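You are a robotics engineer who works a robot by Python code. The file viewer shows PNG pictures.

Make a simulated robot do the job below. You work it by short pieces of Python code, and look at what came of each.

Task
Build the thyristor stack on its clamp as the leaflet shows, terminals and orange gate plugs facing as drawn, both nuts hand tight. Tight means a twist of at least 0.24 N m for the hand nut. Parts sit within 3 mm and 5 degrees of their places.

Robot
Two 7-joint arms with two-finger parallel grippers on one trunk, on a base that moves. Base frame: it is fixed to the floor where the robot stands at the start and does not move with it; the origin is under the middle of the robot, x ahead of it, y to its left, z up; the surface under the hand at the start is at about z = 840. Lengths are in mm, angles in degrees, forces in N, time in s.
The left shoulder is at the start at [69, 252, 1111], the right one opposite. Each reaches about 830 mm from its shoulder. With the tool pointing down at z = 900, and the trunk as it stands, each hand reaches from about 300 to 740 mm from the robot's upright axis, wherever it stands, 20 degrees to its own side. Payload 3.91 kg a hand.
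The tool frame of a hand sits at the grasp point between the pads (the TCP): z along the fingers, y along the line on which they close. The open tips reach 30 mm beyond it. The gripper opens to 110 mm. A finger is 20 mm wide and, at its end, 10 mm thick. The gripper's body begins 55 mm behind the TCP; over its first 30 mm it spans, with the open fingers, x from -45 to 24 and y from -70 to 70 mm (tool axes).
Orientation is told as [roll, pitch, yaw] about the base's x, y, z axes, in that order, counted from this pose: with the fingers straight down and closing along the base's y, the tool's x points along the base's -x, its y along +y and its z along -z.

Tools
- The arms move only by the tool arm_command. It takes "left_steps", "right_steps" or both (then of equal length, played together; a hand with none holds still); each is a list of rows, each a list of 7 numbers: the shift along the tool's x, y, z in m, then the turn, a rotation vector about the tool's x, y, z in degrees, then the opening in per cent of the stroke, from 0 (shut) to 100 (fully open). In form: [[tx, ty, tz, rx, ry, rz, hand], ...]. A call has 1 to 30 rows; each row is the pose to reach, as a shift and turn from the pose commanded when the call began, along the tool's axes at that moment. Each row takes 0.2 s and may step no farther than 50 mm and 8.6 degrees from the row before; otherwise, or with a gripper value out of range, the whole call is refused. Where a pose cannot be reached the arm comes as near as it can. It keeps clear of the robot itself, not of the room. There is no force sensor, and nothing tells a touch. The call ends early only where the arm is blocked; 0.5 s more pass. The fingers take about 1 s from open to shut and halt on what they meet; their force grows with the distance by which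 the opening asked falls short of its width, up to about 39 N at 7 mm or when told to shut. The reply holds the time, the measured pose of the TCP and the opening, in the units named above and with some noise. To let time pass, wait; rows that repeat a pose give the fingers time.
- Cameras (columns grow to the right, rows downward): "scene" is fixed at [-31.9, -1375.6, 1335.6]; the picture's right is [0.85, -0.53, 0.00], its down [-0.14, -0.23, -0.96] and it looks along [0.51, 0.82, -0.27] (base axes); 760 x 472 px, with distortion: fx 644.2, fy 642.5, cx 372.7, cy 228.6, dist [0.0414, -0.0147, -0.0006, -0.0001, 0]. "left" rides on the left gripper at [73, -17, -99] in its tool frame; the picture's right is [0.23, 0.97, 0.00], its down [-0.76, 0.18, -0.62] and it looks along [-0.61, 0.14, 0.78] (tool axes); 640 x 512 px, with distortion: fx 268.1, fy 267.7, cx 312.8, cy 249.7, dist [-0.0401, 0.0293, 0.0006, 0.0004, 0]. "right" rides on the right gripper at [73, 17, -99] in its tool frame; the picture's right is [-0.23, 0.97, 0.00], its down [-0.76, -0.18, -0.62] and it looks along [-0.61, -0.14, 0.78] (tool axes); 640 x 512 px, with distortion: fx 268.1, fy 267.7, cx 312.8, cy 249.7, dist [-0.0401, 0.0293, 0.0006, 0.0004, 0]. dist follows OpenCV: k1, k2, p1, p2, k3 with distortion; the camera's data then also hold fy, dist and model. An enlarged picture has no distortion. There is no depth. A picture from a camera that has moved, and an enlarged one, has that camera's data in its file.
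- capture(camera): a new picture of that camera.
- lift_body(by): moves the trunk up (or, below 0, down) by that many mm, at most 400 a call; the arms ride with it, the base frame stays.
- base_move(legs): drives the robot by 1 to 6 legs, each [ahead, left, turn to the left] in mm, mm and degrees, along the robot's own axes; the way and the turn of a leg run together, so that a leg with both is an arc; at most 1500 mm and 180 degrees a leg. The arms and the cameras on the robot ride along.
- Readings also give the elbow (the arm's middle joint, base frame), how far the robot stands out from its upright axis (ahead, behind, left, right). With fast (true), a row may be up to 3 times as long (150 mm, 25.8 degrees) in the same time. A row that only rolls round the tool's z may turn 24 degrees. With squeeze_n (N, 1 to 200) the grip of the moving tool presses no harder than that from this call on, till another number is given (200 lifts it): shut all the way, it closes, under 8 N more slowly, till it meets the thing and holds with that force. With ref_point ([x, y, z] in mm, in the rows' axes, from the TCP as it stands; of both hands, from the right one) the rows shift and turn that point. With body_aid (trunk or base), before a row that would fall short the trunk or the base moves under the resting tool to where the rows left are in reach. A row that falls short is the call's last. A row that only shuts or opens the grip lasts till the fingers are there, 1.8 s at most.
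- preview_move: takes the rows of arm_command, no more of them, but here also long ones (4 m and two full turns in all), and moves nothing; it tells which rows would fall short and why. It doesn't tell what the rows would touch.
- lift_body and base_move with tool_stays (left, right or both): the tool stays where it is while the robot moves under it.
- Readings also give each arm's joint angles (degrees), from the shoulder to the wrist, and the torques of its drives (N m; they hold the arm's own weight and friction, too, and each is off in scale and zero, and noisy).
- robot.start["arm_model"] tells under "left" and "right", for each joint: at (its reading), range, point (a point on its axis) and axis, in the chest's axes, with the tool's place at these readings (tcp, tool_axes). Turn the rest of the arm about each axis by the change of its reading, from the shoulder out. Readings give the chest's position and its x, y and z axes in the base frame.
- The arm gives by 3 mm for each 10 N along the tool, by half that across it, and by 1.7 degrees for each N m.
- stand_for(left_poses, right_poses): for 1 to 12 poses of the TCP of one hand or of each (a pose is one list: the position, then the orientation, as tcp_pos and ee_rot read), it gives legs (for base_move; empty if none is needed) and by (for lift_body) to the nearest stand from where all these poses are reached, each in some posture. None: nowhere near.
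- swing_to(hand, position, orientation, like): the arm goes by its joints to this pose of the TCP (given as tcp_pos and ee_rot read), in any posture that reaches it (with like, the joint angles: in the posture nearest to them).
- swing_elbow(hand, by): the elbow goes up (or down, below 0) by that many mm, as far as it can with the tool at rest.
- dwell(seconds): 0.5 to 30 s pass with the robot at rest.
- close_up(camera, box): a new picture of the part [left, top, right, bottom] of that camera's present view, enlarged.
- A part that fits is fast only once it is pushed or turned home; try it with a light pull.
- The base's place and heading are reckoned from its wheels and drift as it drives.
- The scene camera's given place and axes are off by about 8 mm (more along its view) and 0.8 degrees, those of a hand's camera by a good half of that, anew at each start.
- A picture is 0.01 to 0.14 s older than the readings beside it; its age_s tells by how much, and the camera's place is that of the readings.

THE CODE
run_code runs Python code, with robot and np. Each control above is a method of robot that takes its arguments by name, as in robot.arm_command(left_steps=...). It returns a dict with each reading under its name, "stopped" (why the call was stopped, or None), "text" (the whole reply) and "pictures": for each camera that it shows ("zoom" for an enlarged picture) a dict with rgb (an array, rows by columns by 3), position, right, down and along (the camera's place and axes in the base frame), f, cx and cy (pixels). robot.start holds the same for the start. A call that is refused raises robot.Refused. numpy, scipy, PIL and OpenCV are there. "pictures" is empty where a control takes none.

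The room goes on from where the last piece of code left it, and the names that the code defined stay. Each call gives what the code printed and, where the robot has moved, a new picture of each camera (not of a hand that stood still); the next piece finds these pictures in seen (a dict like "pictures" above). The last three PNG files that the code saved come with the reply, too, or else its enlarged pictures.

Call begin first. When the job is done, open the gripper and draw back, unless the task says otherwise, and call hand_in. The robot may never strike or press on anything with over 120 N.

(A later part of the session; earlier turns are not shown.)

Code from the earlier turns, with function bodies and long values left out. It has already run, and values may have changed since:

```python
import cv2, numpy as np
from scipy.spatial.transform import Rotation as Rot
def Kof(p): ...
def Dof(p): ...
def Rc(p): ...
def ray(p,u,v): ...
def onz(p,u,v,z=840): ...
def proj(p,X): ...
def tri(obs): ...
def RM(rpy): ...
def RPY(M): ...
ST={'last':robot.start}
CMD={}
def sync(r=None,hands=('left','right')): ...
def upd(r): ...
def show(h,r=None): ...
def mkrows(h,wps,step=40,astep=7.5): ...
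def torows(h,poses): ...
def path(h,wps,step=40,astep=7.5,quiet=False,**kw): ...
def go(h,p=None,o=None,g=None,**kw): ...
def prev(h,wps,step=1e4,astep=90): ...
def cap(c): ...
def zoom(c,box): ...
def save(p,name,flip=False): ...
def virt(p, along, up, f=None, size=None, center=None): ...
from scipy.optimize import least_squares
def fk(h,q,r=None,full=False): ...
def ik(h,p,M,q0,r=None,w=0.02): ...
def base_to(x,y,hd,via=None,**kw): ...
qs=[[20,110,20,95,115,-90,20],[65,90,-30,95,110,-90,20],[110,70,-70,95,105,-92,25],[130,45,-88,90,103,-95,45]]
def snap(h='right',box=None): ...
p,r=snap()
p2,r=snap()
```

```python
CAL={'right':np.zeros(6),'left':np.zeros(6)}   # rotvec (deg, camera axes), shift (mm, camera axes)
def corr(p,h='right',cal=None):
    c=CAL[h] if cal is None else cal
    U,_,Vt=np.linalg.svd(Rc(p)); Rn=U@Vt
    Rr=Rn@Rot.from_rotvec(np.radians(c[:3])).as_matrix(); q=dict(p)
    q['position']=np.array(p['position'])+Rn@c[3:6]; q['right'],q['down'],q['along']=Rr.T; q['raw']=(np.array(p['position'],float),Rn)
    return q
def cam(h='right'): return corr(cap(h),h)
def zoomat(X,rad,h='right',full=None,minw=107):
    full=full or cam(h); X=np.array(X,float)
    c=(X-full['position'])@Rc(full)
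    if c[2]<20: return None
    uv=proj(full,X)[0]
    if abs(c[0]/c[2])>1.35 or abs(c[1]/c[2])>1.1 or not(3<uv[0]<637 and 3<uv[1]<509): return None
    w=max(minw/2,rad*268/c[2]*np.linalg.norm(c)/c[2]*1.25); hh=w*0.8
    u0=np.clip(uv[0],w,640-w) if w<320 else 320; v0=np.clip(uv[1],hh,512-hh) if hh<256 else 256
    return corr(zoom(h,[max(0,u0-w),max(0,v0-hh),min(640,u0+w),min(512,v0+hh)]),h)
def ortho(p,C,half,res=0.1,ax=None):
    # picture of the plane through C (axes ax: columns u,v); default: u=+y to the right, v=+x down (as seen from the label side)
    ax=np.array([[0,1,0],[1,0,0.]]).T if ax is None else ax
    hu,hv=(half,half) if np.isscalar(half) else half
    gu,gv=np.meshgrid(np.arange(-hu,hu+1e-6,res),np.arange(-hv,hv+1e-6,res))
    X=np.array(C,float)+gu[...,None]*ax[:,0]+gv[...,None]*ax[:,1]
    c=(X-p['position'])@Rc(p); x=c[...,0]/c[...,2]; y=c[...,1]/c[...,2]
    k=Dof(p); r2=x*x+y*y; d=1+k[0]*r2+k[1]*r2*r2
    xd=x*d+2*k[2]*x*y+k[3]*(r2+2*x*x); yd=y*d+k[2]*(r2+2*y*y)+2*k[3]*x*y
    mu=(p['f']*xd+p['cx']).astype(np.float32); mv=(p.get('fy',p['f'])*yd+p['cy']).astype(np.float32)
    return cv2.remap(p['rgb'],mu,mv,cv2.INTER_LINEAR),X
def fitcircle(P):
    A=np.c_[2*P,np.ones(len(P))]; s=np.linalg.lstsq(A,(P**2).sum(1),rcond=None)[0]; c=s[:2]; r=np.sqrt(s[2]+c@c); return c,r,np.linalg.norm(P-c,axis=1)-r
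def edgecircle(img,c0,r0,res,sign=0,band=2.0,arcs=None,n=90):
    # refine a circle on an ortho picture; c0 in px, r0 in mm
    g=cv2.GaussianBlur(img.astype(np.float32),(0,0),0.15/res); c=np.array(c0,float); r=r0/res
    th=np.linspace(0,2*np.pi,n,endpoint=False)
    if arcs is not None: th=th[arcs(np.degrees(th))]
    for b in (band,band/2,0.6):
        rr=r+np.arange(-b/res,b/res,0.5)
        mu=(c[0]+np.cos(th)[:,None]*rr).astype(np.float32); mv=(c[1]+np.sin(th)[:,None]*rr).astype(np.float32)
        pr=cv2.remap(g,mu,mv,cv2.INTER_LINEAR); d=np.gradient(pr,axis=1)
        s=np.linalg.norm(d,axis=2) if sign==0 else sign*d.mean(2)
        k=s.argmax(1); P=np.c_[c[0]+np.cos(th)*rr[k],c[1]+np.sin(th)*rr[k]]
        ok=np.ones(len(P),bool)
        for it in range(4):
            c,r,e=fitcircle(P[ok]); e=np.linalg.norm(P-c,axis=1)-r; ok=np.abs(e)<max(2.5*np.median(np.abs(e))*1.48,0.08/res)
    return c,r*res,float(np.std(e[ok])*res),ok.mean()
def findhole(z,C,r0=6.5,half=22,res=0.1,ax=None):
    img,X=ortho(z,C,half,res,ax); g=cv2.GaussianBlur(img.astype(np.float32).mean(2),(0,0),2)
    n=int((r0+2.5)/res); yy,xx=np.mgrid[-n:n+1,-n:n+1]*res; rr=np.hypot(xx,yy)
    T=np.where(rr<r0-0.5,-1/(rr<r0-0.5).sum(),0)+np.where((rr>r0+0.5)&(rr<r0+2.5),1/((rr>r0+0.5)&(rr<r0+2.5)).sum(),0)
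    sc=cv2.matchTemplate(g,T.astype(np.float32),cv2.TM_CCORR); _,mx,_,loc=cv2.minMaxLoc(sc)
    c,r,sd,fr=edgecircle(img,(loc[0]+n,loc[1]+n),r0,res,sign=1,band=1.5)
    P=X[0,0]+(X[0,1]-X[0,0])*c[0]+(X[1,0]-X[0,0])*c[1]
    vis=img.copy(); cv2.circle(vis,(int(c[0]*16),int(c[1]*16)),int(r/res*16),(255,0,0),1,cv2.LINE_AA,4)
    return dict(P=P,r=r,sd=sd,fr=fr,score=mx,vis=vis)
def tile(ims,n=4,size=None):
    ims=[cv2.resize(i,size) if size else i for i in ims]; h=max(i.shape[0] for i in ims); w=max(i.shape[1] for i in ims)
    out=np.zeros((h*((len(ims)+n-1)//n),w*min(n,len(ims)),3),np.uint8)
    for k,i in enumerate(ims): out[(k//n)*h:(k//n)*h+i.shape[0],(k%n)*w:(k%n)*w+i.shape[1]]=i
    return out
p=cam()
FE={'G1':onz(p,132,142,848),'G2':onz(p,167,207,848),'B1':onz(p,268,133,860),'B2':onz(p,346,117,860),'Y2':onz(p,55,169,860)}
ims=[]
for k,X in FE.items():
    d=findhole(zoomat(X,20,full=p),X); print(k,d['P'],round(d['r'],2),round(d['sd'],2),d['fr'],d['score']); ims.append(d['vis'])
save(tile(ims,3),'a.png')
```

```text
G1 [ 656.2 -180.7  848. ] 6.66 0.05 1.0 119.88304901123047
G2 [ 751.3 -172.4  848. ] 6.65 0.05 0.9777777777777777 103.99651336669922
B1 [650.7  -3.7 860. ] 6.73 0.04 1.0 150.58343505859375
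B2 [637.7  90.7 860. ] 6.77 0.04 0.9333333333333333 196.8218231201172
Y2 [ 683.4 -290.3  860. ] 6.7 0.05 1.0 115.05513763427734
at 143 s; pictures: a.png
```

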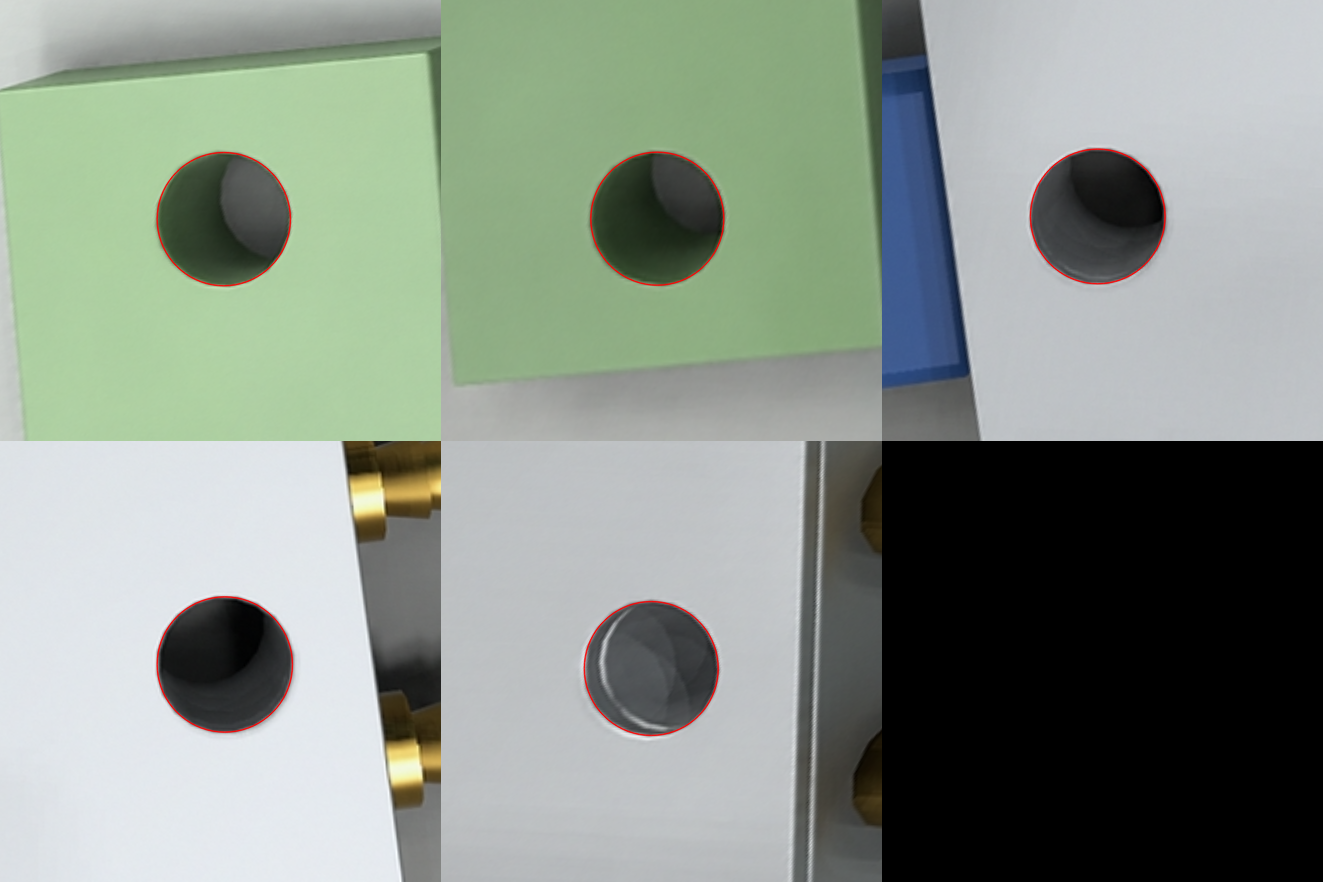

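```python
def okpath(h,wps):
    poses=mkrows(h,wps,150,30)
    r=robot.preview_move(**{h+'_steps':torows(h,poses[:30])})
    if 'every row is in reach' in r['text']: return True
    print('PREVIEW:',r['text']); return False
def safe(wps,h='right',**kw):
    if not okpath(h,wps): raise RuntimeError('not reachable')
    r=path(h,wps,**kw)
    if r['stopped']: raise RuntimeError('stopped')
    return r
def settle(h='right',t=0.5):
    r=upd(robot.dwell(seconds=t)); return r
OBS=[]
FE['Y1']=FE['Y2']+[-20,-94,0]
def collect(tag):
    p=cam(); out=[]
    for k,X in FE.items():
        z=zoomat(X,20,full=p)
        if z is None: continue
        d=findhole(z,X)
        if d['sd']<0.09 and d['fr']>0.85 and 6.3<d['r']<7.1 and d['score']>35:
            c=(d['P']-z['position'])@Rc(z)
            OBS.append(dict(tag=tag,k=k,n=c[:2]/c[2],raw=z['raw'],r=d['r'])); out.append((k,np.round(d['P'][:2],1).tolist(),round(d['r'],2)))
    print(tag,out)
collect('v0')
for i,(p,o) in enumerate([([660,-40,1000],[0,0,10]),([700,-150,970],[0,0,0]),([680,-220,1020],[0,0,-30]),([680,-150,1000],[0,0,-90]),([660,0,970],[0,0,-80])]):
    safe([(p,o)]); settle(); collect('a%d'%i)
```

```text
v0 [('G1', [656.2, -180.7], np.float64(6.66)), ('G2', [751.3, -172.4], np.float64(6.66)), ('B1', [650.7, -3.7], np.float64(6.74)), ('B2', [637.7, 90.7], np.float64(6.78)), ('Y2', [683.4, -290.3], np.float64(6.7))]
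right pos [660.4, -41.2, 999.1] rot [0.1, 0.1, 10.3] w 109.8 q [127.3, 57.0, -87.6, 113.5, 98.5, -97.0, 57.5] stop None t 144.4
   err [ 0.4 -1.2 -0.9] [0.1 0.1 0.3]
a0 [('G1', [654.8, -180.9], np.float64(6.65)), ('B1', [649.1, -4.6], np.float64(6.79)), ('B2', [636.0, 89.5], np.float64(6.76)), ('Y2', [682.1, -289.9], np.float64(6.67))]
right pos [699.9, -152.9, 971.2] rot [0.2, 0.0, 0.1] w 109.8 q [122.6, 68.6, -87.1, 104.8, 93.2, -95.8, 47.0] stop None t 146.3
   err [-0.1 -2.9  1.2] [0.2 0.  0.1]
a1 [('G1', [655.1, -181.5], np.float64(6.63)), ('G2', [749.5, -172.9], np.float64(6.63)), ('B1', [649.2, -6.1], np.float64(6.73)), ('Y2', [682.4, -290.1], np.float64(6.69))]
right pos [678.8, -224.2, 1021.1] rot [-0.1, -0.2, -30.3] w 109.8 q [126.4, 77.4, -82.7, 104.4, 95.3, -103.9, 68.8] stop None t 148.1
   err [-1.2 -4.2  1.1] [-0.2 -0.1 -0.3]
a2 [('G1', [653.2, -183.5], np.float64(6.69)), ('G2', [747.9, -174.8], np.float64(6.7)), ('Y2', [680.6, -292.6], np.float64(6.72))]
right pos [680.8, -151.3, 999.3] rot [0.1, -0.2, -90.2] w 109.8 q [124.3, 70.2, -84.9, 108.8, 95.2, -99.6, 140.1] stop None t 150.6
   err [ 0.8 -1.3 -0.7] [-0.2 -0.1 -0.2]
a3 [('G1', [651.5, -180.4], np.float64(6.68)), ('G2', [746.2, -171.4], np.float64(6.67)), ('Y2', [679.1, -289.6], np.float64(6.73))]
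right pos [659.1, 1.6, 971.5] rot [-0.1, 0.0, -80.1] w 109.8 q [119.6, 50.6, -84.8, 112.9, 93.4, -95.6, 153.2] stop None t 152.3
   err [-0.9  1.6  1.5] [-0.   0.1 -0.1]
a4 [('B1', [646.4, -2.3], np.float64(6.7))]
at 153 s; pictures: scene, right, 174_zoom.png, 175_zoom.png, 176_zoom.png
```

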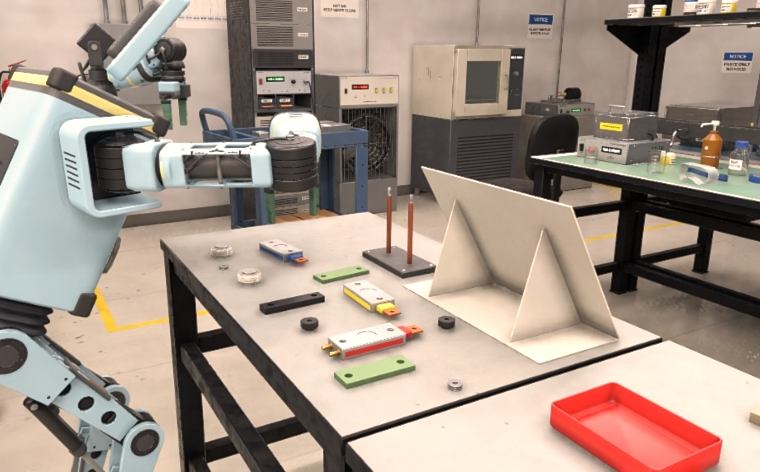

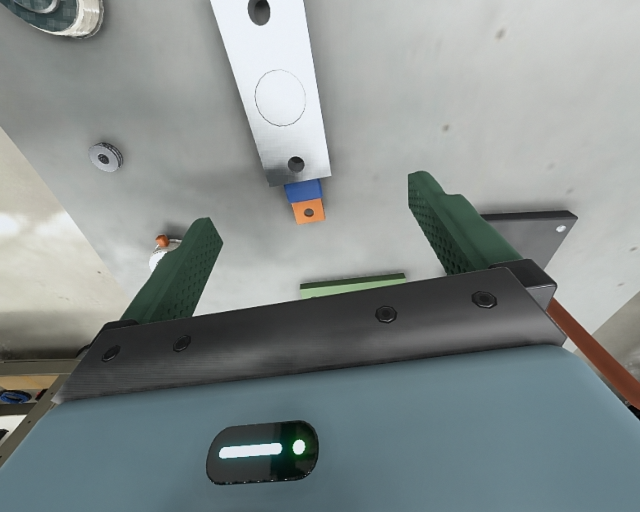

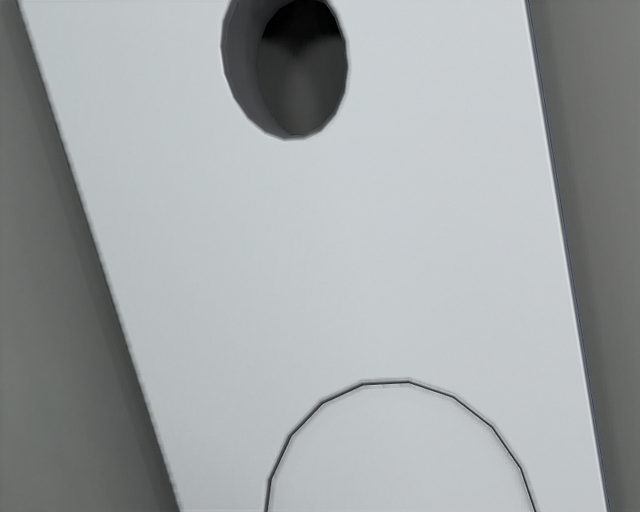

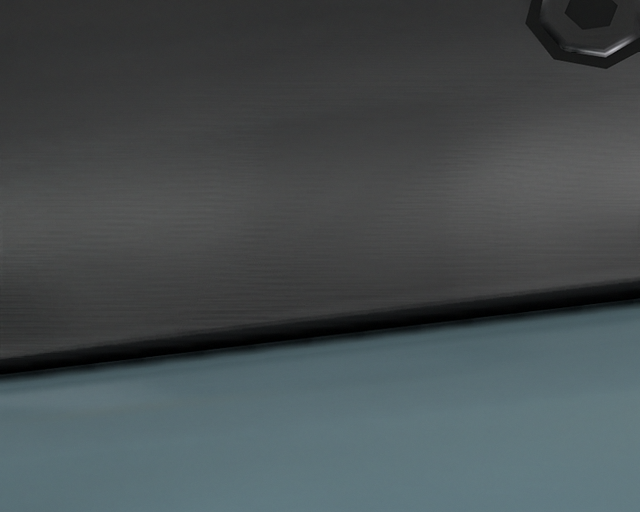

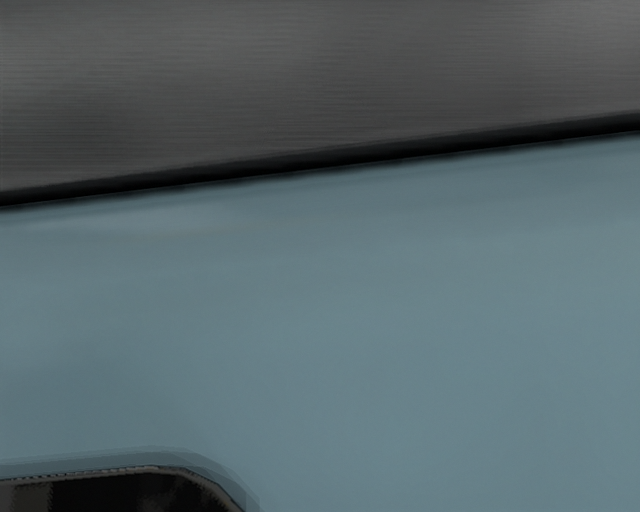

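```python
def blank(): save(np.zeros((8,8,3),np.uint8),'z.png')
for i,(p,o) in enumerate([([660,20,1060],[0,15,-60]),([680,-120,1030],[0,20,30]),([690,-150,980],[0,0,90]),([670,-200,1060],[0,0,90]),([650,0,980],[0,0,100]),([660,-100,1040],[0,0,170]),([700,-180,960],[0,0,175]),([690,-120,1020],[20,10,120]),([690,-150,1000],[-20,10,60])]):
    safe([(p,o)],quiet=True); settle(); collect('b%d'%i)
def calib(OBS,fixf=True):
    ks=sorted({o['k'] for o in OBS})
    def f(x):
        c=x[:6]; out=[]
        for o in OBS:
            pos,Rn=o['raw']; Rr=Rn@Rot.from_rotvec(np.radians(c[:3])).as_matrix(); X=x[7+3*ks.index(o['k']):][:3]
            v=(X-pos-Rn@c[3:6])@Rr; out+=list((v[:2]/v[2]*(1+(0 if fixf else x[6]))-o['n'])*v[2])
        return np.array(out+[x[6]*1e-3])
    x0=np.r_[np.zeros(7),np.concatenate([FE[k] for k in ks])]
    s=least_squares(f,x0,loss='soft_l1'); return s,ks
np.set_printoptions(precision=2)
for ff in (True,False):
    s,ks=calib(OBS,ff); print(s.x[:7],'rms',np.sqrt(np.mean(s.fun**2))); print(dict(zip(ks,s.x[7:].reshape(-1,3))))
s,ks=calib(OBS)
for o,e in zip(OBS,s.fun[:-1].reshape(-1,2)): print(o['tag'],o['k'],e,end=' | ')
blank()
```

```text
b0 [('B1', [646.9, -3.0], np.float64(6.74)), ('B2', [633.6, 91.3], np.float64(6.78))]
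b1 [('G1', [656.5, -180.6], np.float64(6.62)), ('G2', [751.0, -171.9], np.float64(6.65)), ('B2', [637.6, 89.2], np.float64(6.71)), ('Y2', [683.8, -289.1], np.float64(6.68))]
b2 [('G1', [658.7, -178.7], np.float64(6.63)), ('G2', [753.4, -170.0], np.float64(6.74)), ('B1', [652.9, -2.0], np.float64(6.7))]
b3 [('G1', [657.6, -177.4], np.float64(6.7)), ('G2', [752.5, -168.7], np.float64(6.72)), ('B1', [652.0, -0.1], np.float64(6.73)), ('Y2', [685.0, -286.5], np.float64(6.7))]
b4 [('B1', [650.9, -0.3], np.float64(6.75)), ('B2', [637.8, 94.1], np.float64(6.74))]
b5 [('G1', [654.5, -174.8], np.float64(6.63)), ('B1', [648.6, 1.0], np.float64(6.74)), ('B2', [635.3, 95.3], np.float64(6.69))]
b6 [('G1', [653.8, -175.6], np.float64(6.66)), ('G2', [748.3, -167.2], np.float64(6.68)), ('B2', [635.1, 95.0], np.float64(6.61)), ('Y2', [681.3, -284.2], np.float64(6.7))]
b7 [('G1', [657.3, -176.4], np.float64(6.63)), ('G2', [751.4, -167.9], np.float64(6.65)), ('B1', [651.7, -0.4], np.float64(6.74))]
b8 [('G1', [658.9, -179.0], np.float64(6.69)), ('G2', [753.9, -170.2], np.float64(6.7)), ('Y2', [686.4, -287.9], np.float64(6.71))]
[ 0.41  0.03 -0.07  2.89  0.96 -1.91  0.  ] rms 0.4952662391823184
{'B1': array([648.53,  -1.05, 858.73]), 'B2': array([634.92,  94.13, 858.43]), 'G1': array([ 654.35, -179.1 ,  847.37]), 'G2': array([ 749.59, -170.19,  847.56]), 'Y2': array([ 681.77, -288.33,  860.06])}
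[ 0.39  0.07 -0.07  2.73  0.87 -1.18 -0.  ] rms 0.4940472653095888
{'B1': array([648.52,  -1.06, 858.74]), 'B2': array([634.89,  94.18, 858.47]), 'G1': array([ 654.36, -179.11,  847.37]), 'G2': array([ 749.55, -170.18,  847.64]), 'Y2': array([ 681.78, -288.27,  860.13])}
v0 G1 [0.02 0.12] | v0 G2 [-0.15  0.12] | v0 B1 [ 0.06 -0.22] | v0 B2 [ 0.1  -0.69] | v0 Y2 [0.21 0.19] | a0 G1 [0.36 0.82] | a0 B1 [0.07 0.71] | a0 B2 [-0.24  0.44] | a0 Y2 [0.38 0.72] | a1 G1 [-0.19  0.31] | a1 G2 [-0.28  0.45] | a1 B1 [-0.47  0.64] | a1 Y2 [-0.38  0.11] | a2 G1 [ 1.08 -0.08] | a2 G2 [ 1.01 -0.09] | a2 Y2 [ 1.14 -0.41] | a3 G1 [-0.27 -0.51] | a3 G2 [-0.38 -0.28] | a3 Y2 [-0.82 -0.12] | a4 B1 [-0.74 -0.54] | b0 B1 [-0.67  0.15] | b0 B2 [-0.74  0.18] | b1 G1 [-0.47  0.28] | b1 G2 [-0.57  0.42] | b1 B2 [0.21 0.21] | b1 Y2 [-0.62  0.04] | b2 G1 [0.94 0.33] | b2 G2 [1.41 0.37] | b2 B1 [0.79 0.22] | b3 G1 [-0.21 -0.32] | b3 G2 [-0.14 -0.25] | b3 B1 [-0.27 -0.25] | b3 Y2 [0.18 0.09] | b4 B1 [-0.53  0.15] | b4 B2 [-0.31  0.04] | b5 G1 [0.47 0.65] | b5 B1 [-0.13  0.4 ] | b5 B2 [-0.14  0.44] | b6 G1 [ 0.06 -0.61] | b6 G2 [-0.18 -0.73] | b6 B2 [-0.14 -0.66] | b6 Y2 [ 0.11 -0.24] | b7 G1 [ 0.3  -0.01] | b7 G2 [ 0.42 -0.04] | b7 B1 [-0.   -0.06] | b8 G1 [ 0.38 -1.22] | b8 G2 [ 0.26 -0.88] | b8 Y2 [ 0.28 -1.3 ] |
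at 174 s; pictures: scene, right, z.png
```

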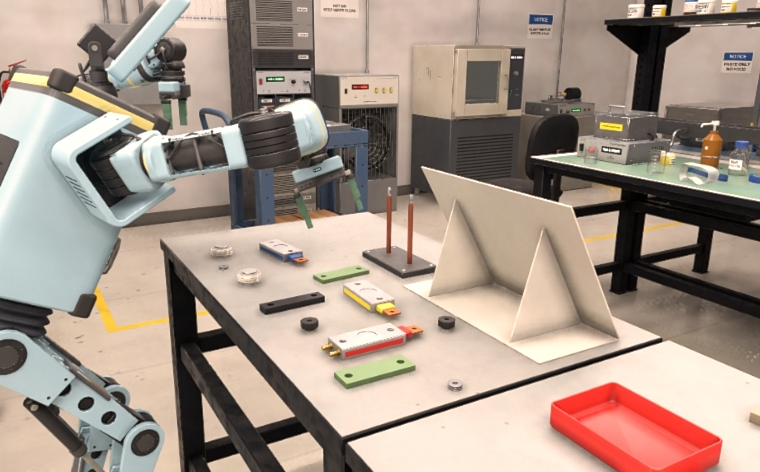

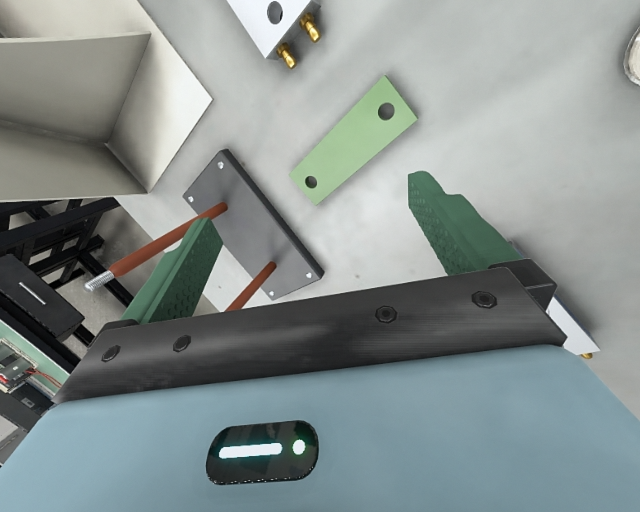

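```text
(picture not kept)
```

```python
CAL['right']=s.x[:6].copy()
for k,X in zip(ks,s.x[7:].reshape(-1,3)): FE[k]=X
CV=[]
for p,o in [([720,-150,1040],[0,-15,0]),([840,-40,1080],[0,0,-90]),([800,-150,1100],[0,0,-30])]:
    safe([(CMD['right'][0]*[1,1,0]+[0,0,max(p[2],CMD['right'][0][2])],None),(p,o)]); settle()
    f=cam(); zt=[zoomat([862,y,1005],22,full=f) for y in (-122,-217)]; zb=zoomat([862,-169,855],100,full=f)
    CV.append((f,zt,zb))
save(tile([c[0]['rgb'] for c in CV],2),'a.png')
save(tile([z['rgb'] for c in CV for z in c[1] if z is not None],2),'b.png')
```

```text
right pos [719.9, -151.6, 1041.2] rot [0.1, -14.8, -0.3] w 109.8 q [144.7, 69.6, -104.5, 109.0, 90.9, -87.4, 49.5] stop None t 176.3
   err [-0.1 -1.6  1.2] [ 0.1   0.2  -0.27]
right pos [840.1, -40.2, 1081.2] rot [-0.2, -0.1, -89.8] w 109.8 q [140.4, 31.0, -106.5, 55.4, 108.1, -97.1, 123.3] stop None t 180.0
   err [ 0.1 -0.2  1.2] [-0.1  0.2  0.2]
right pos [801.6, -150.6, 1102.0] rot [0.0, -0.1, -29.9] w 109.8 q [145.0, 48.2, -104.9, 68.4, 104.5, -101.5, 59.9] stop None t 182.7
   err [ 1.6 -0.6  2. ] [-0.05 -0.09  0.1 ]
at 183 s; pictures: scene, right, a.png, b.png
```

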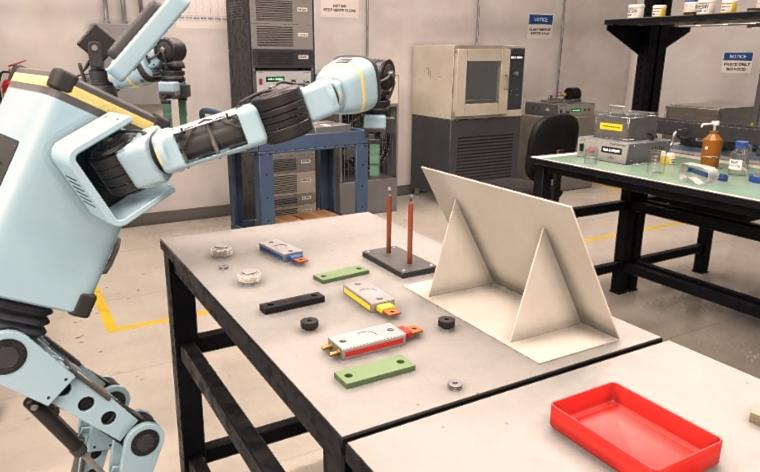

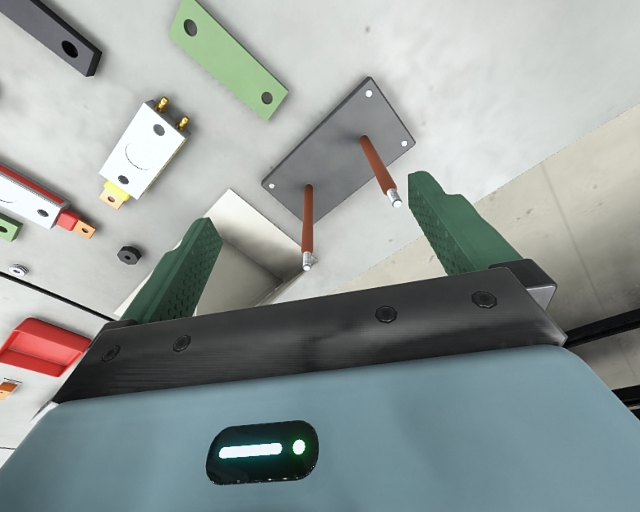

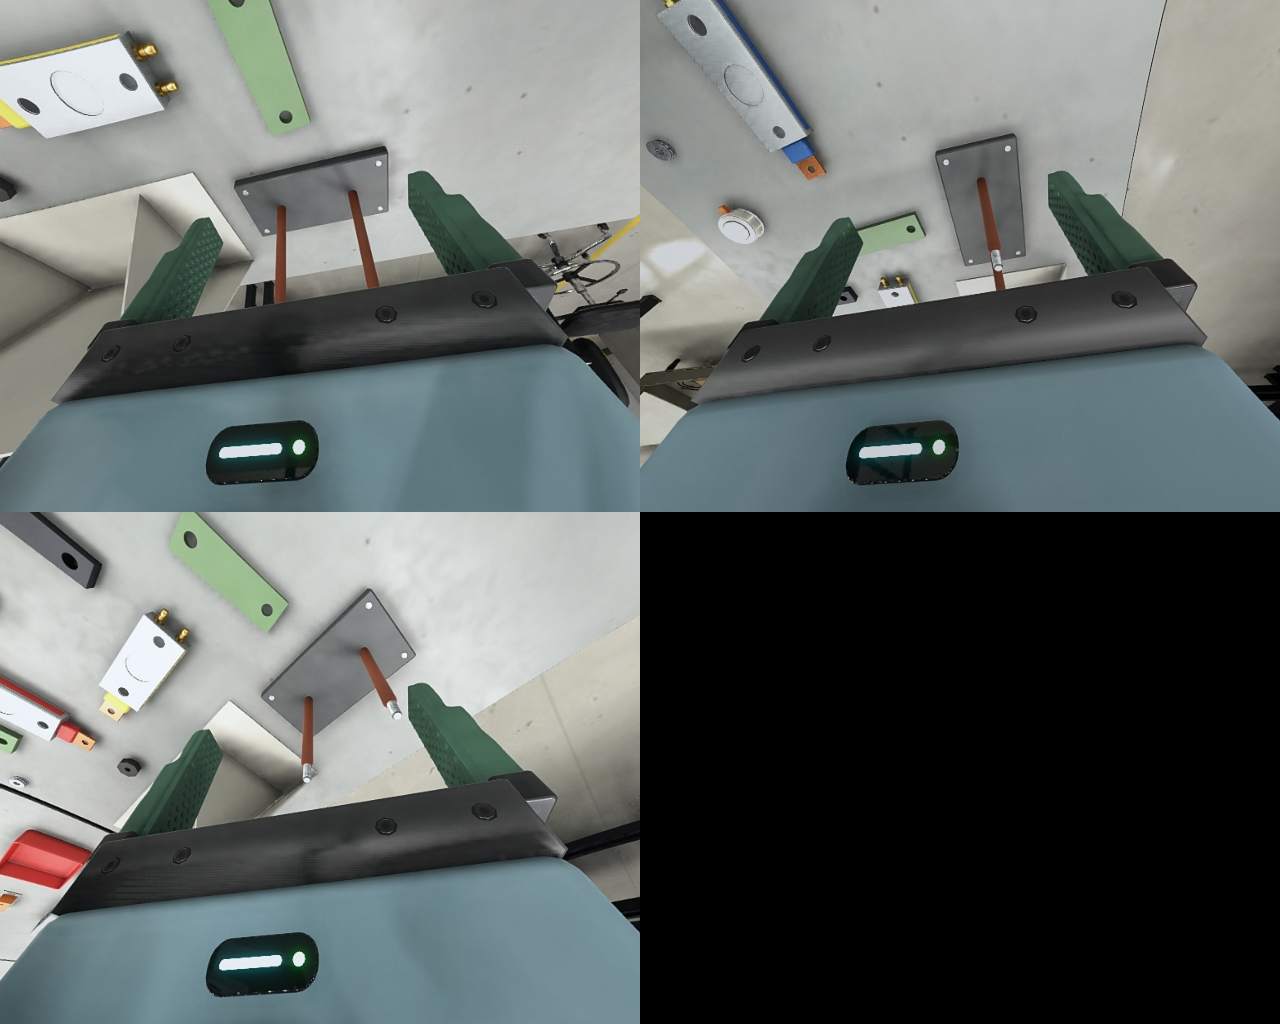

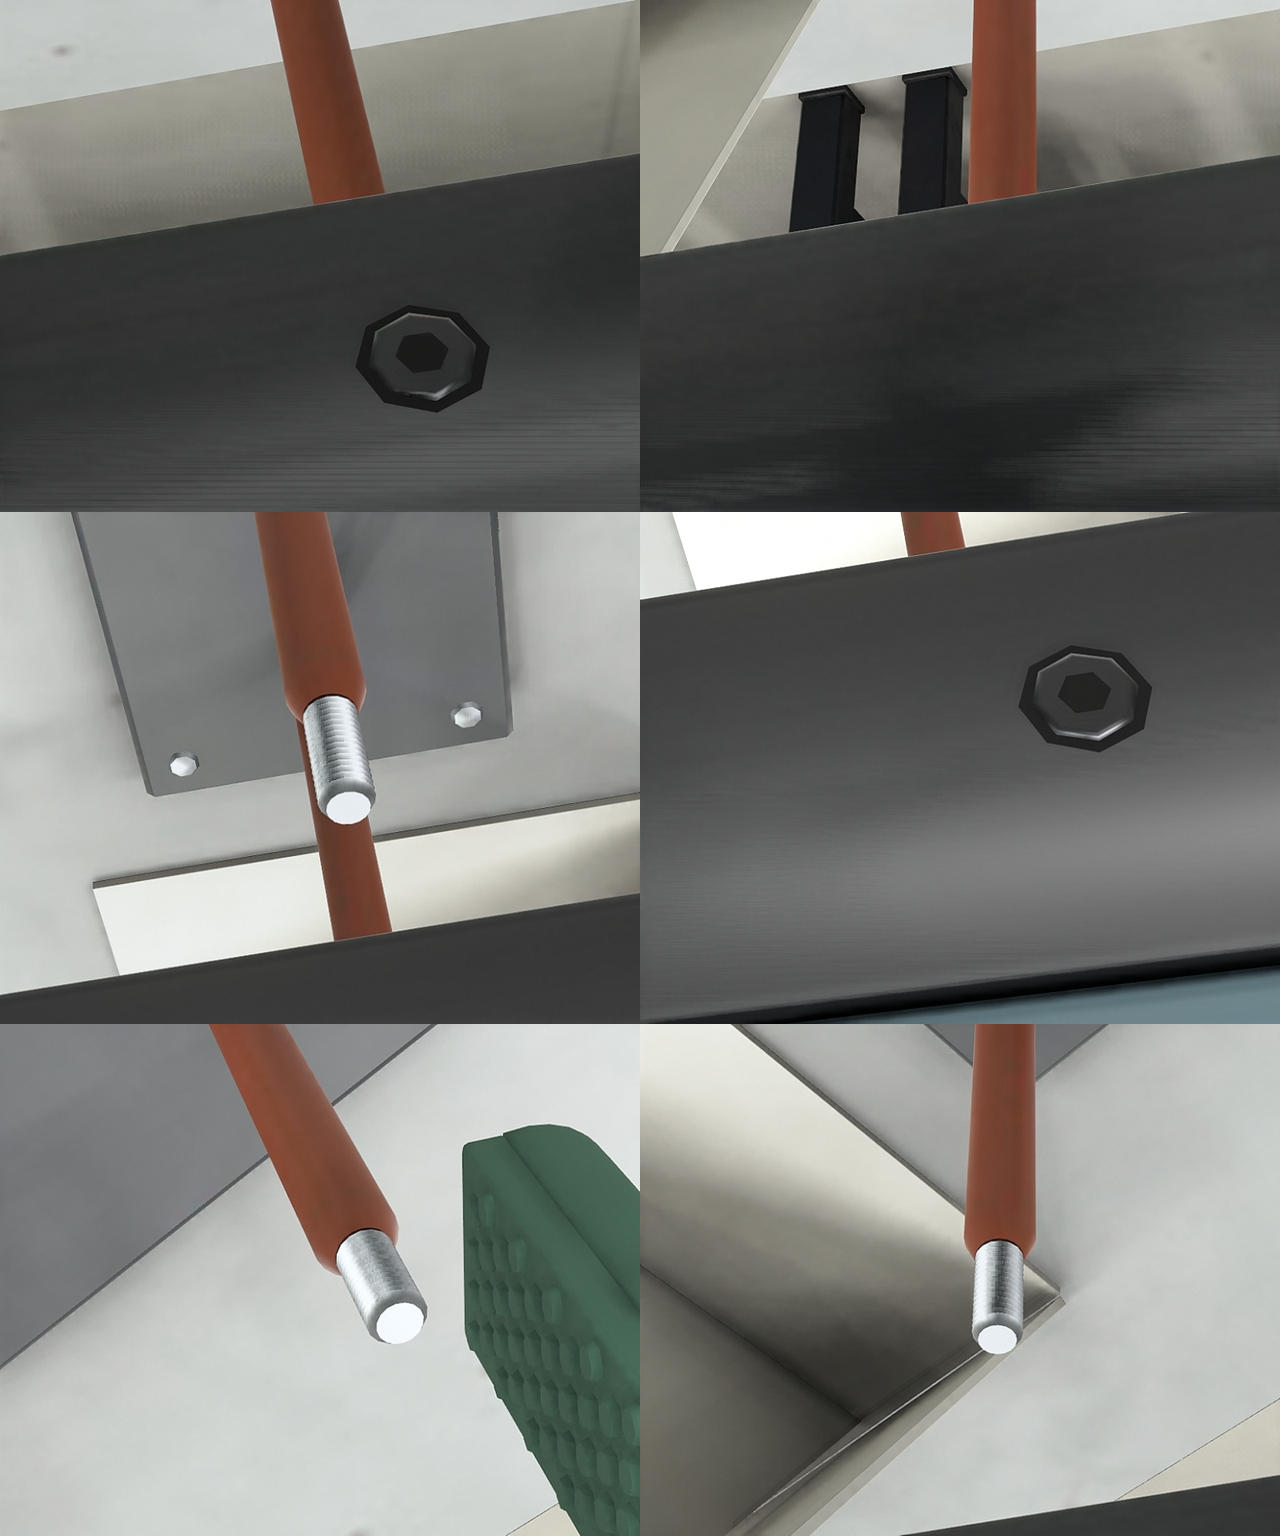

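```python
print(tri([(CV[1][1][0],349,296),(CV[2][1][0],400,299)]))
for p,o in [([830,-160,1090],[0,0,10]),([850,-190,1100],[0,0,75])]:
    safe([(p,o)]); settle()
    f=cam(); zt=[zoomat([862,y,1015],15,full=f) for y in (-122,-217)]; zb=zoomat([862,-169,855],100,full=f)
    CV.append((f,zt,zb))
save(tile([c[0]['rgb'] for c in CV[3:]]+[z['rgb'] for c in CV[3:] for z in c[1] if z is not None],2),'a.png')
print(ST['last']['right_elbow'])
```

```text
(array([ 864.59, -115.63, 1020.47]), [0.0922611643220529, 0.09226116432202486])
right pos [828.2, -160.0, 1089.1] rot [0.1, 0.1, 9.9] w 109.8 q [139.6, 44.8, -101.6, 58.8, 101.2, -101.2, 14.3] stop None t 184.8
   err [-1.8  0.  -0.9] [ 0.08  0.12 -0.1 ]
right pos [850.9, -189.2, 1100.0] rot [0.2, 0.0, 75.3] w 109.8 q [136.6, 40.8, -97.2, 44.7, 96.5, -104.1, -60.7] stop None t 187.4
   err [0.9 0.8 0. ] [0.05 0.19 0.3 ]
[556.1, -233.1, 1214.1]
at 188 s; pictures: scene, right, a.png
```

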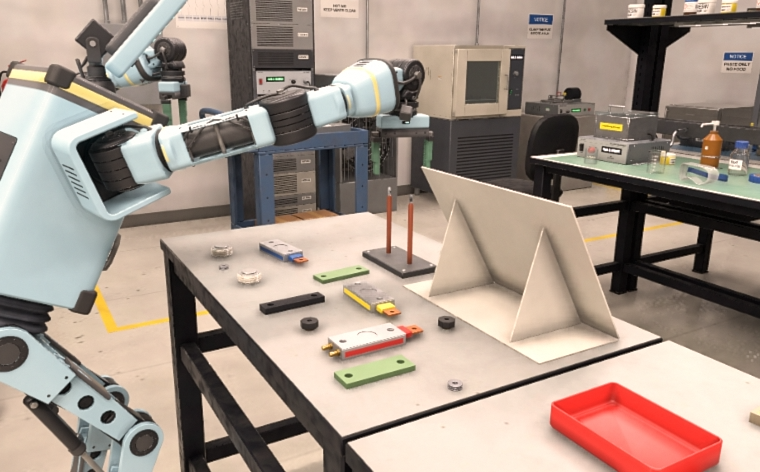

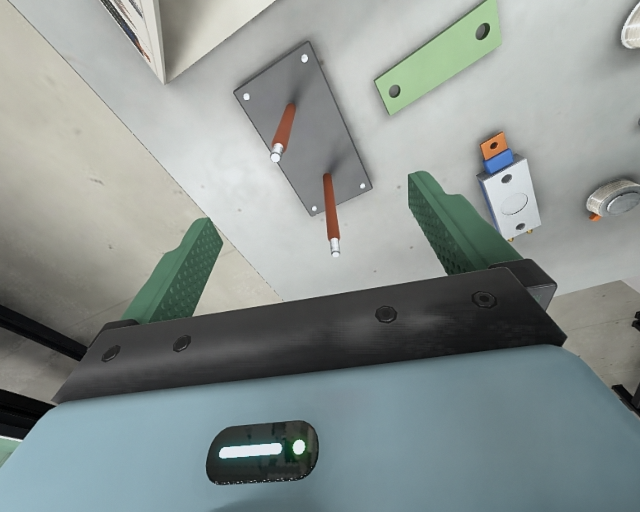

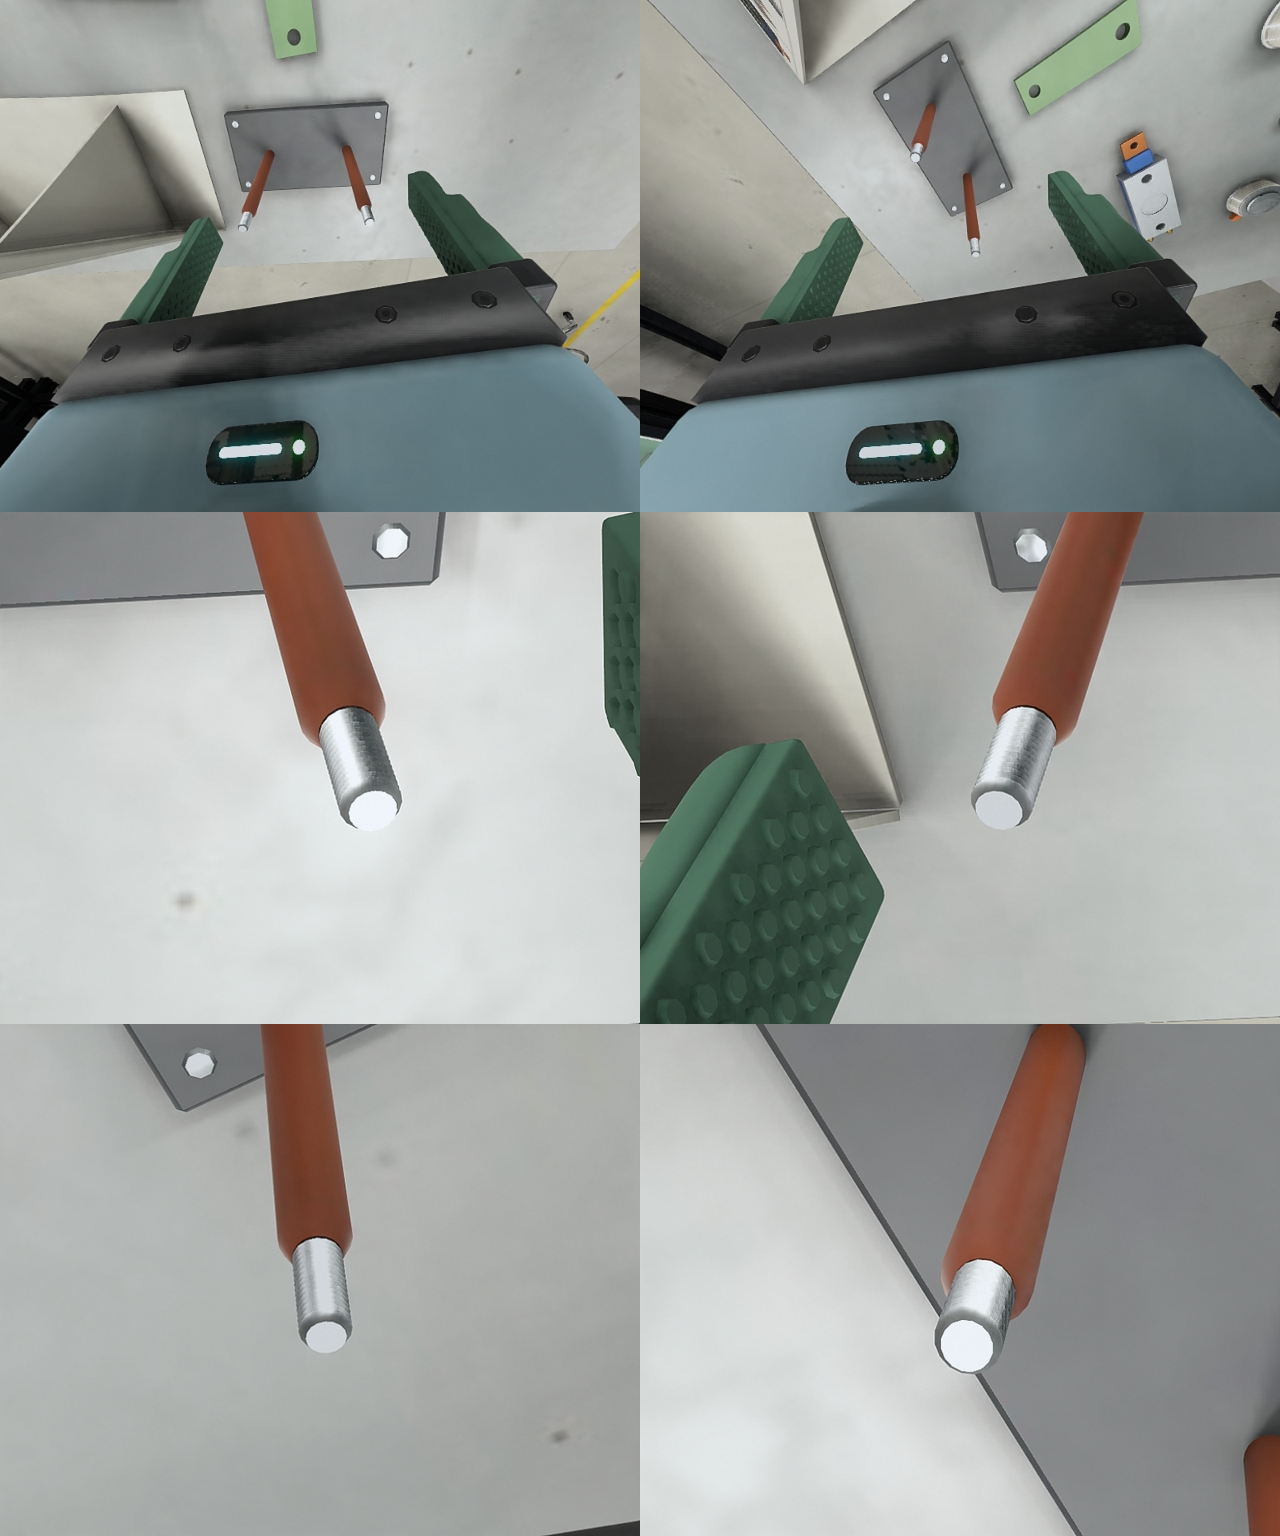

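```python
TL,e1=tri([(CV[1][1][0],349,296),(CV[2][1][0],400,299),(CV[3][1][0],372.5,299),(CV[4][1][0],326,313)])
TR,e2=tri([(CV[2][1][1],357,315),(CV[3][1][1],359,298),(CV[4][1][1],327,322)])
print(TL,np.round(e1,2),TR,np.round(e2,2),np.linalg.norm(TL-TR),np.degrees(np.arctan2(*(TL-TR)[[1,0]])))
F=[c[0] for c in CV]
SC=[tri(o) for o in ([(F[0],378.5,163),(F[1],306,162),(F[2],369,93),(F[3],378,115.5),(F[4],362.5,186)],[(F[1],367.5,148.5),(F[2],404,143),(F[3],372.5,177.5),(F[4],314.5,208)],[(F[0],245.5,192.5),(F[1],327,262),(F[2],271.5,186),(F[3],235,124),(F[4],304.5,58.5)],[(F[1],377.5,253.5),(F[3],248.5,184),(F[4],246.5,96.5)])]
for x in SC: print(x[0],np.round(x[1],1))
print('centre',np.mean([x[0] for x in SC],0),(TL+TR)/2)
print('foot corner',tri([(F[0],193,173),(F[2],230,188),(F[3],184,90)]),'board bottom',tri([(F[0],253,260),(F[3],226,229),(F[4],164,85)]))
# sleeve top
print('sleeve end',tri([(CV[3][1][0],347,218),(CV[4][1][0],317,228),(CV[2][1][0],363,228)]))
def findtip(z,C,half=10,res=0.05):
    img,X=ortho(z,C,half,res); g=cv2.GaussianBlur(img.astype(np.float32).mean(2),(0,0),1.5)
    gx,gy=cv2.Sobel(g,cv2.CV_32F,1,0),cv2.Sobel(g,cv2.CV_32F,0,1); gm=np.minimum(np.hypot(gx,gy),25)
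    n=int(3.6/res); yy,xx=np.mgrid[-n:n+1,-n:n+1]*res; rr=np.hypot(xx,yy)
    ring=np.abs(rr-3.05)<0.15; ins=rr<2.7
    T=ring/ring.sum()-2.0*ins/ins.sum()
    sc=cv2.matchTemplate(gm,T.astype(np.float32),cv2.TM_CCORR); _,mx,_,loc=cv2.minMaxLoc(sc); c=np.array(loc)+n
    P=X[c[1],c[0]]; vis=img.copy(); cv2.circle(vis,(int(c[0]),int(c[1])),int(3.05/res),(255,0,0),1,cv2.LINE_AA)
    return dict(P=P,score=mx,vis=vis)
ims=[]
for c in CV[2:]:
    for z,T in zip(c[1],(TL,TR)):
        d=findtip(z,T); print(d['P'],d['score']); ims.append(d['vis'])
save(tile(ims,3),'a.png')
```

```text
[ 864.52 -115.93 1020.17] [0.15 0.36 0.33 0.46] [ 864.5  -212.02 1020.36] [0.23 0.23 0.37] 96.09452130987509 89.98666959080346
[826.35 -80.65 853.38] [1.  0.3 0.9 0.3 1. ]
[902.43 -80.96 851.64] [0.3 0.7 0.6 0.7]
[ 824.53 -246.27  856.36] [0.9 4.2 1.  1.1 2.2]
[ 901.79 -247.41  853.49] [0.6 0.4 0.6]
centre [ 863.77 -163.82  853.72] [ 864.51 -163.98 1020.26]
foot corner (array([ 789.3 , -299.09,  843.21]), [0.23506960104888844, 0.8063759987144274, 0.7981614092459015]) board bottom (array([ 982.12, -302.32,  840.28]), [0.6564314618763343, 1.5741305211646668, 1.0035115690900016])
sleeve end (array([ 864.5 , -115.99,  999.38]), [0.4201959706952336, 0.6050949828631107, 0.39816825821488844])
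[ 864.62 -115.68 1020.17] 21.693750381469727
[ 864.7  -211.87 1020.36] 20.582908630371094
[ 864.67 -116.23 1020.17] 18.728946685791016
[ 864.75 -212.17 1020.36] 18.71254539489746
[ 864.07 -116.08 1020.17] 21.08182144165039
[ 864.2  -212.22 1020.36] 22.323810577392578
at 188 s; pictures: a.png
```

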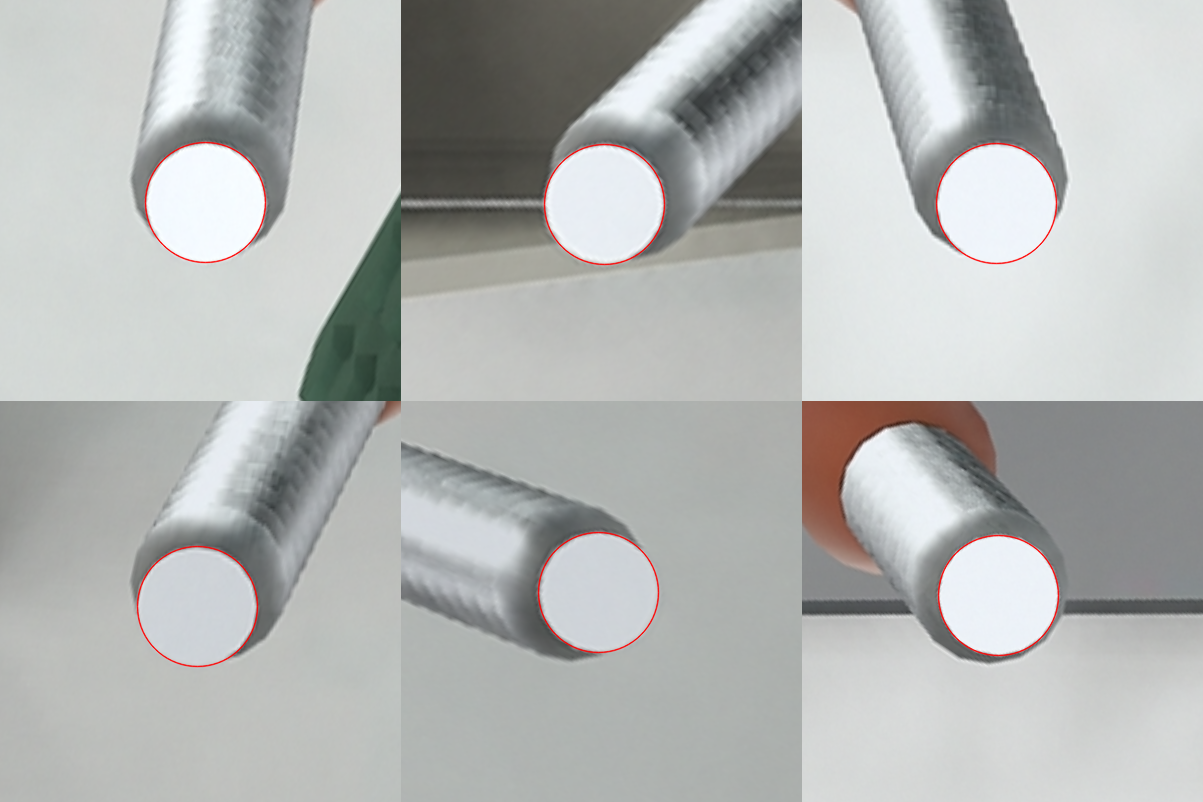

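```python
ROD=np.array([[864.5,-115.95,1020.2],[864.5,-212.0,1020.2]])
safe([([800,-140,1180],[0,0,58])])
Sp=cap('scene')
z=zoom('scene',[320,25,447,125]); save(cv2.resize(z['rgb'],None,fx=1.6,fy=1.6,interpolation=cv2.INTER_CUBIC),'a.png')
```

```text
right pos [798.8, -142.3, 1182.3] rot [-0.2, 0.0, 57.8] w 109.8 q [145.1, 42.5, -95.2, 58.3, 100.5, -112.2, -30.1] stop None t 189.0
   err [-1.2 -2.3  2.3] [-0.11 -0.17 -0.2 ]
at 189 s; pictures: scene, right, a.png
```

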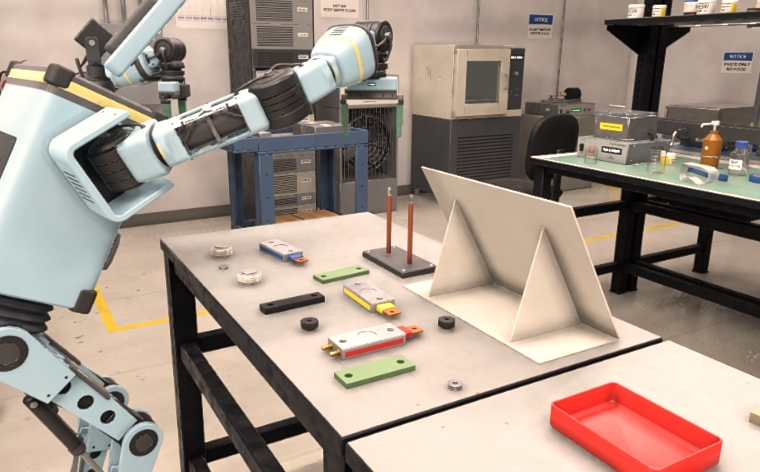

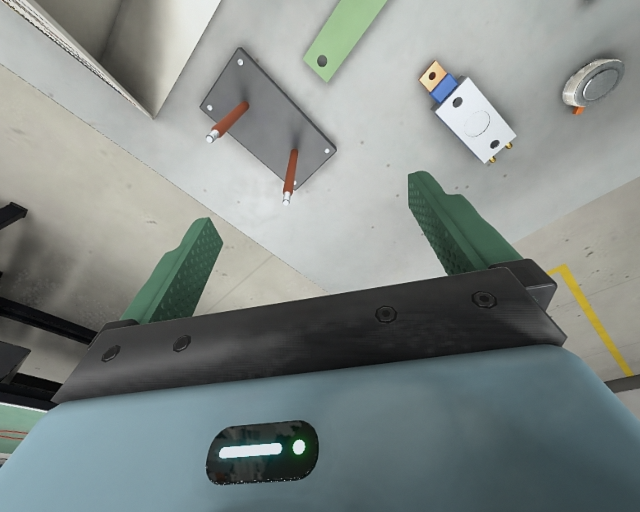

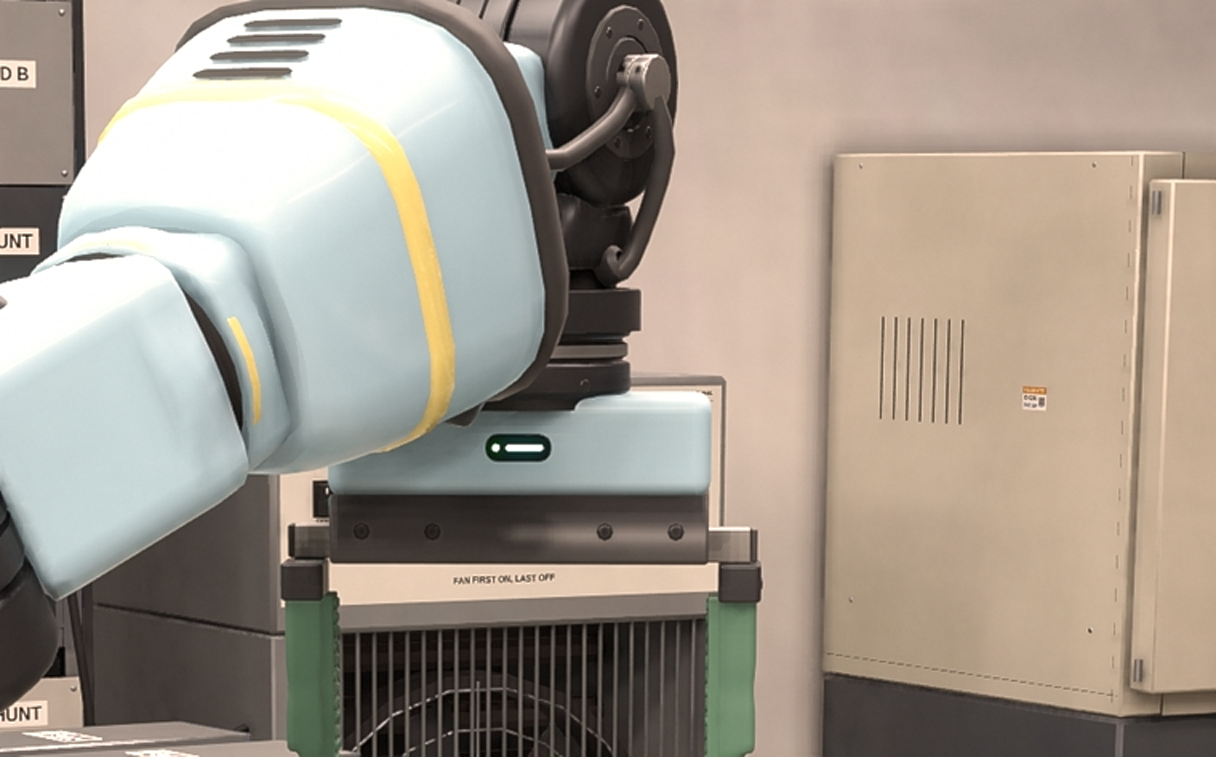

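```python
safe([([760,-20,1080],[0,0,0]),([780,30,980],[0,0,-120])])
Sp=cap('scene')
z=zoom('scene',[290,110,417,215]); save(cv2.resize(z['rgb'],None,fx=1.5,fy=1.5,interpolation=cv2.INTER_CUBIC),'a.png')
```

```text
right pos [780.1, 30.5, 981.2] rot [0.1, -0.1, -120.2] w 109.8 q [135.7, 33.0, -113.6, 79.7, 107.7, -80.3, 172.9] stop None t 194.7
   err [0.1 0.5 1.2] [-0.14 -0.04 -0.2 ]
at 195 s; pictures: scene, right, a.png
```

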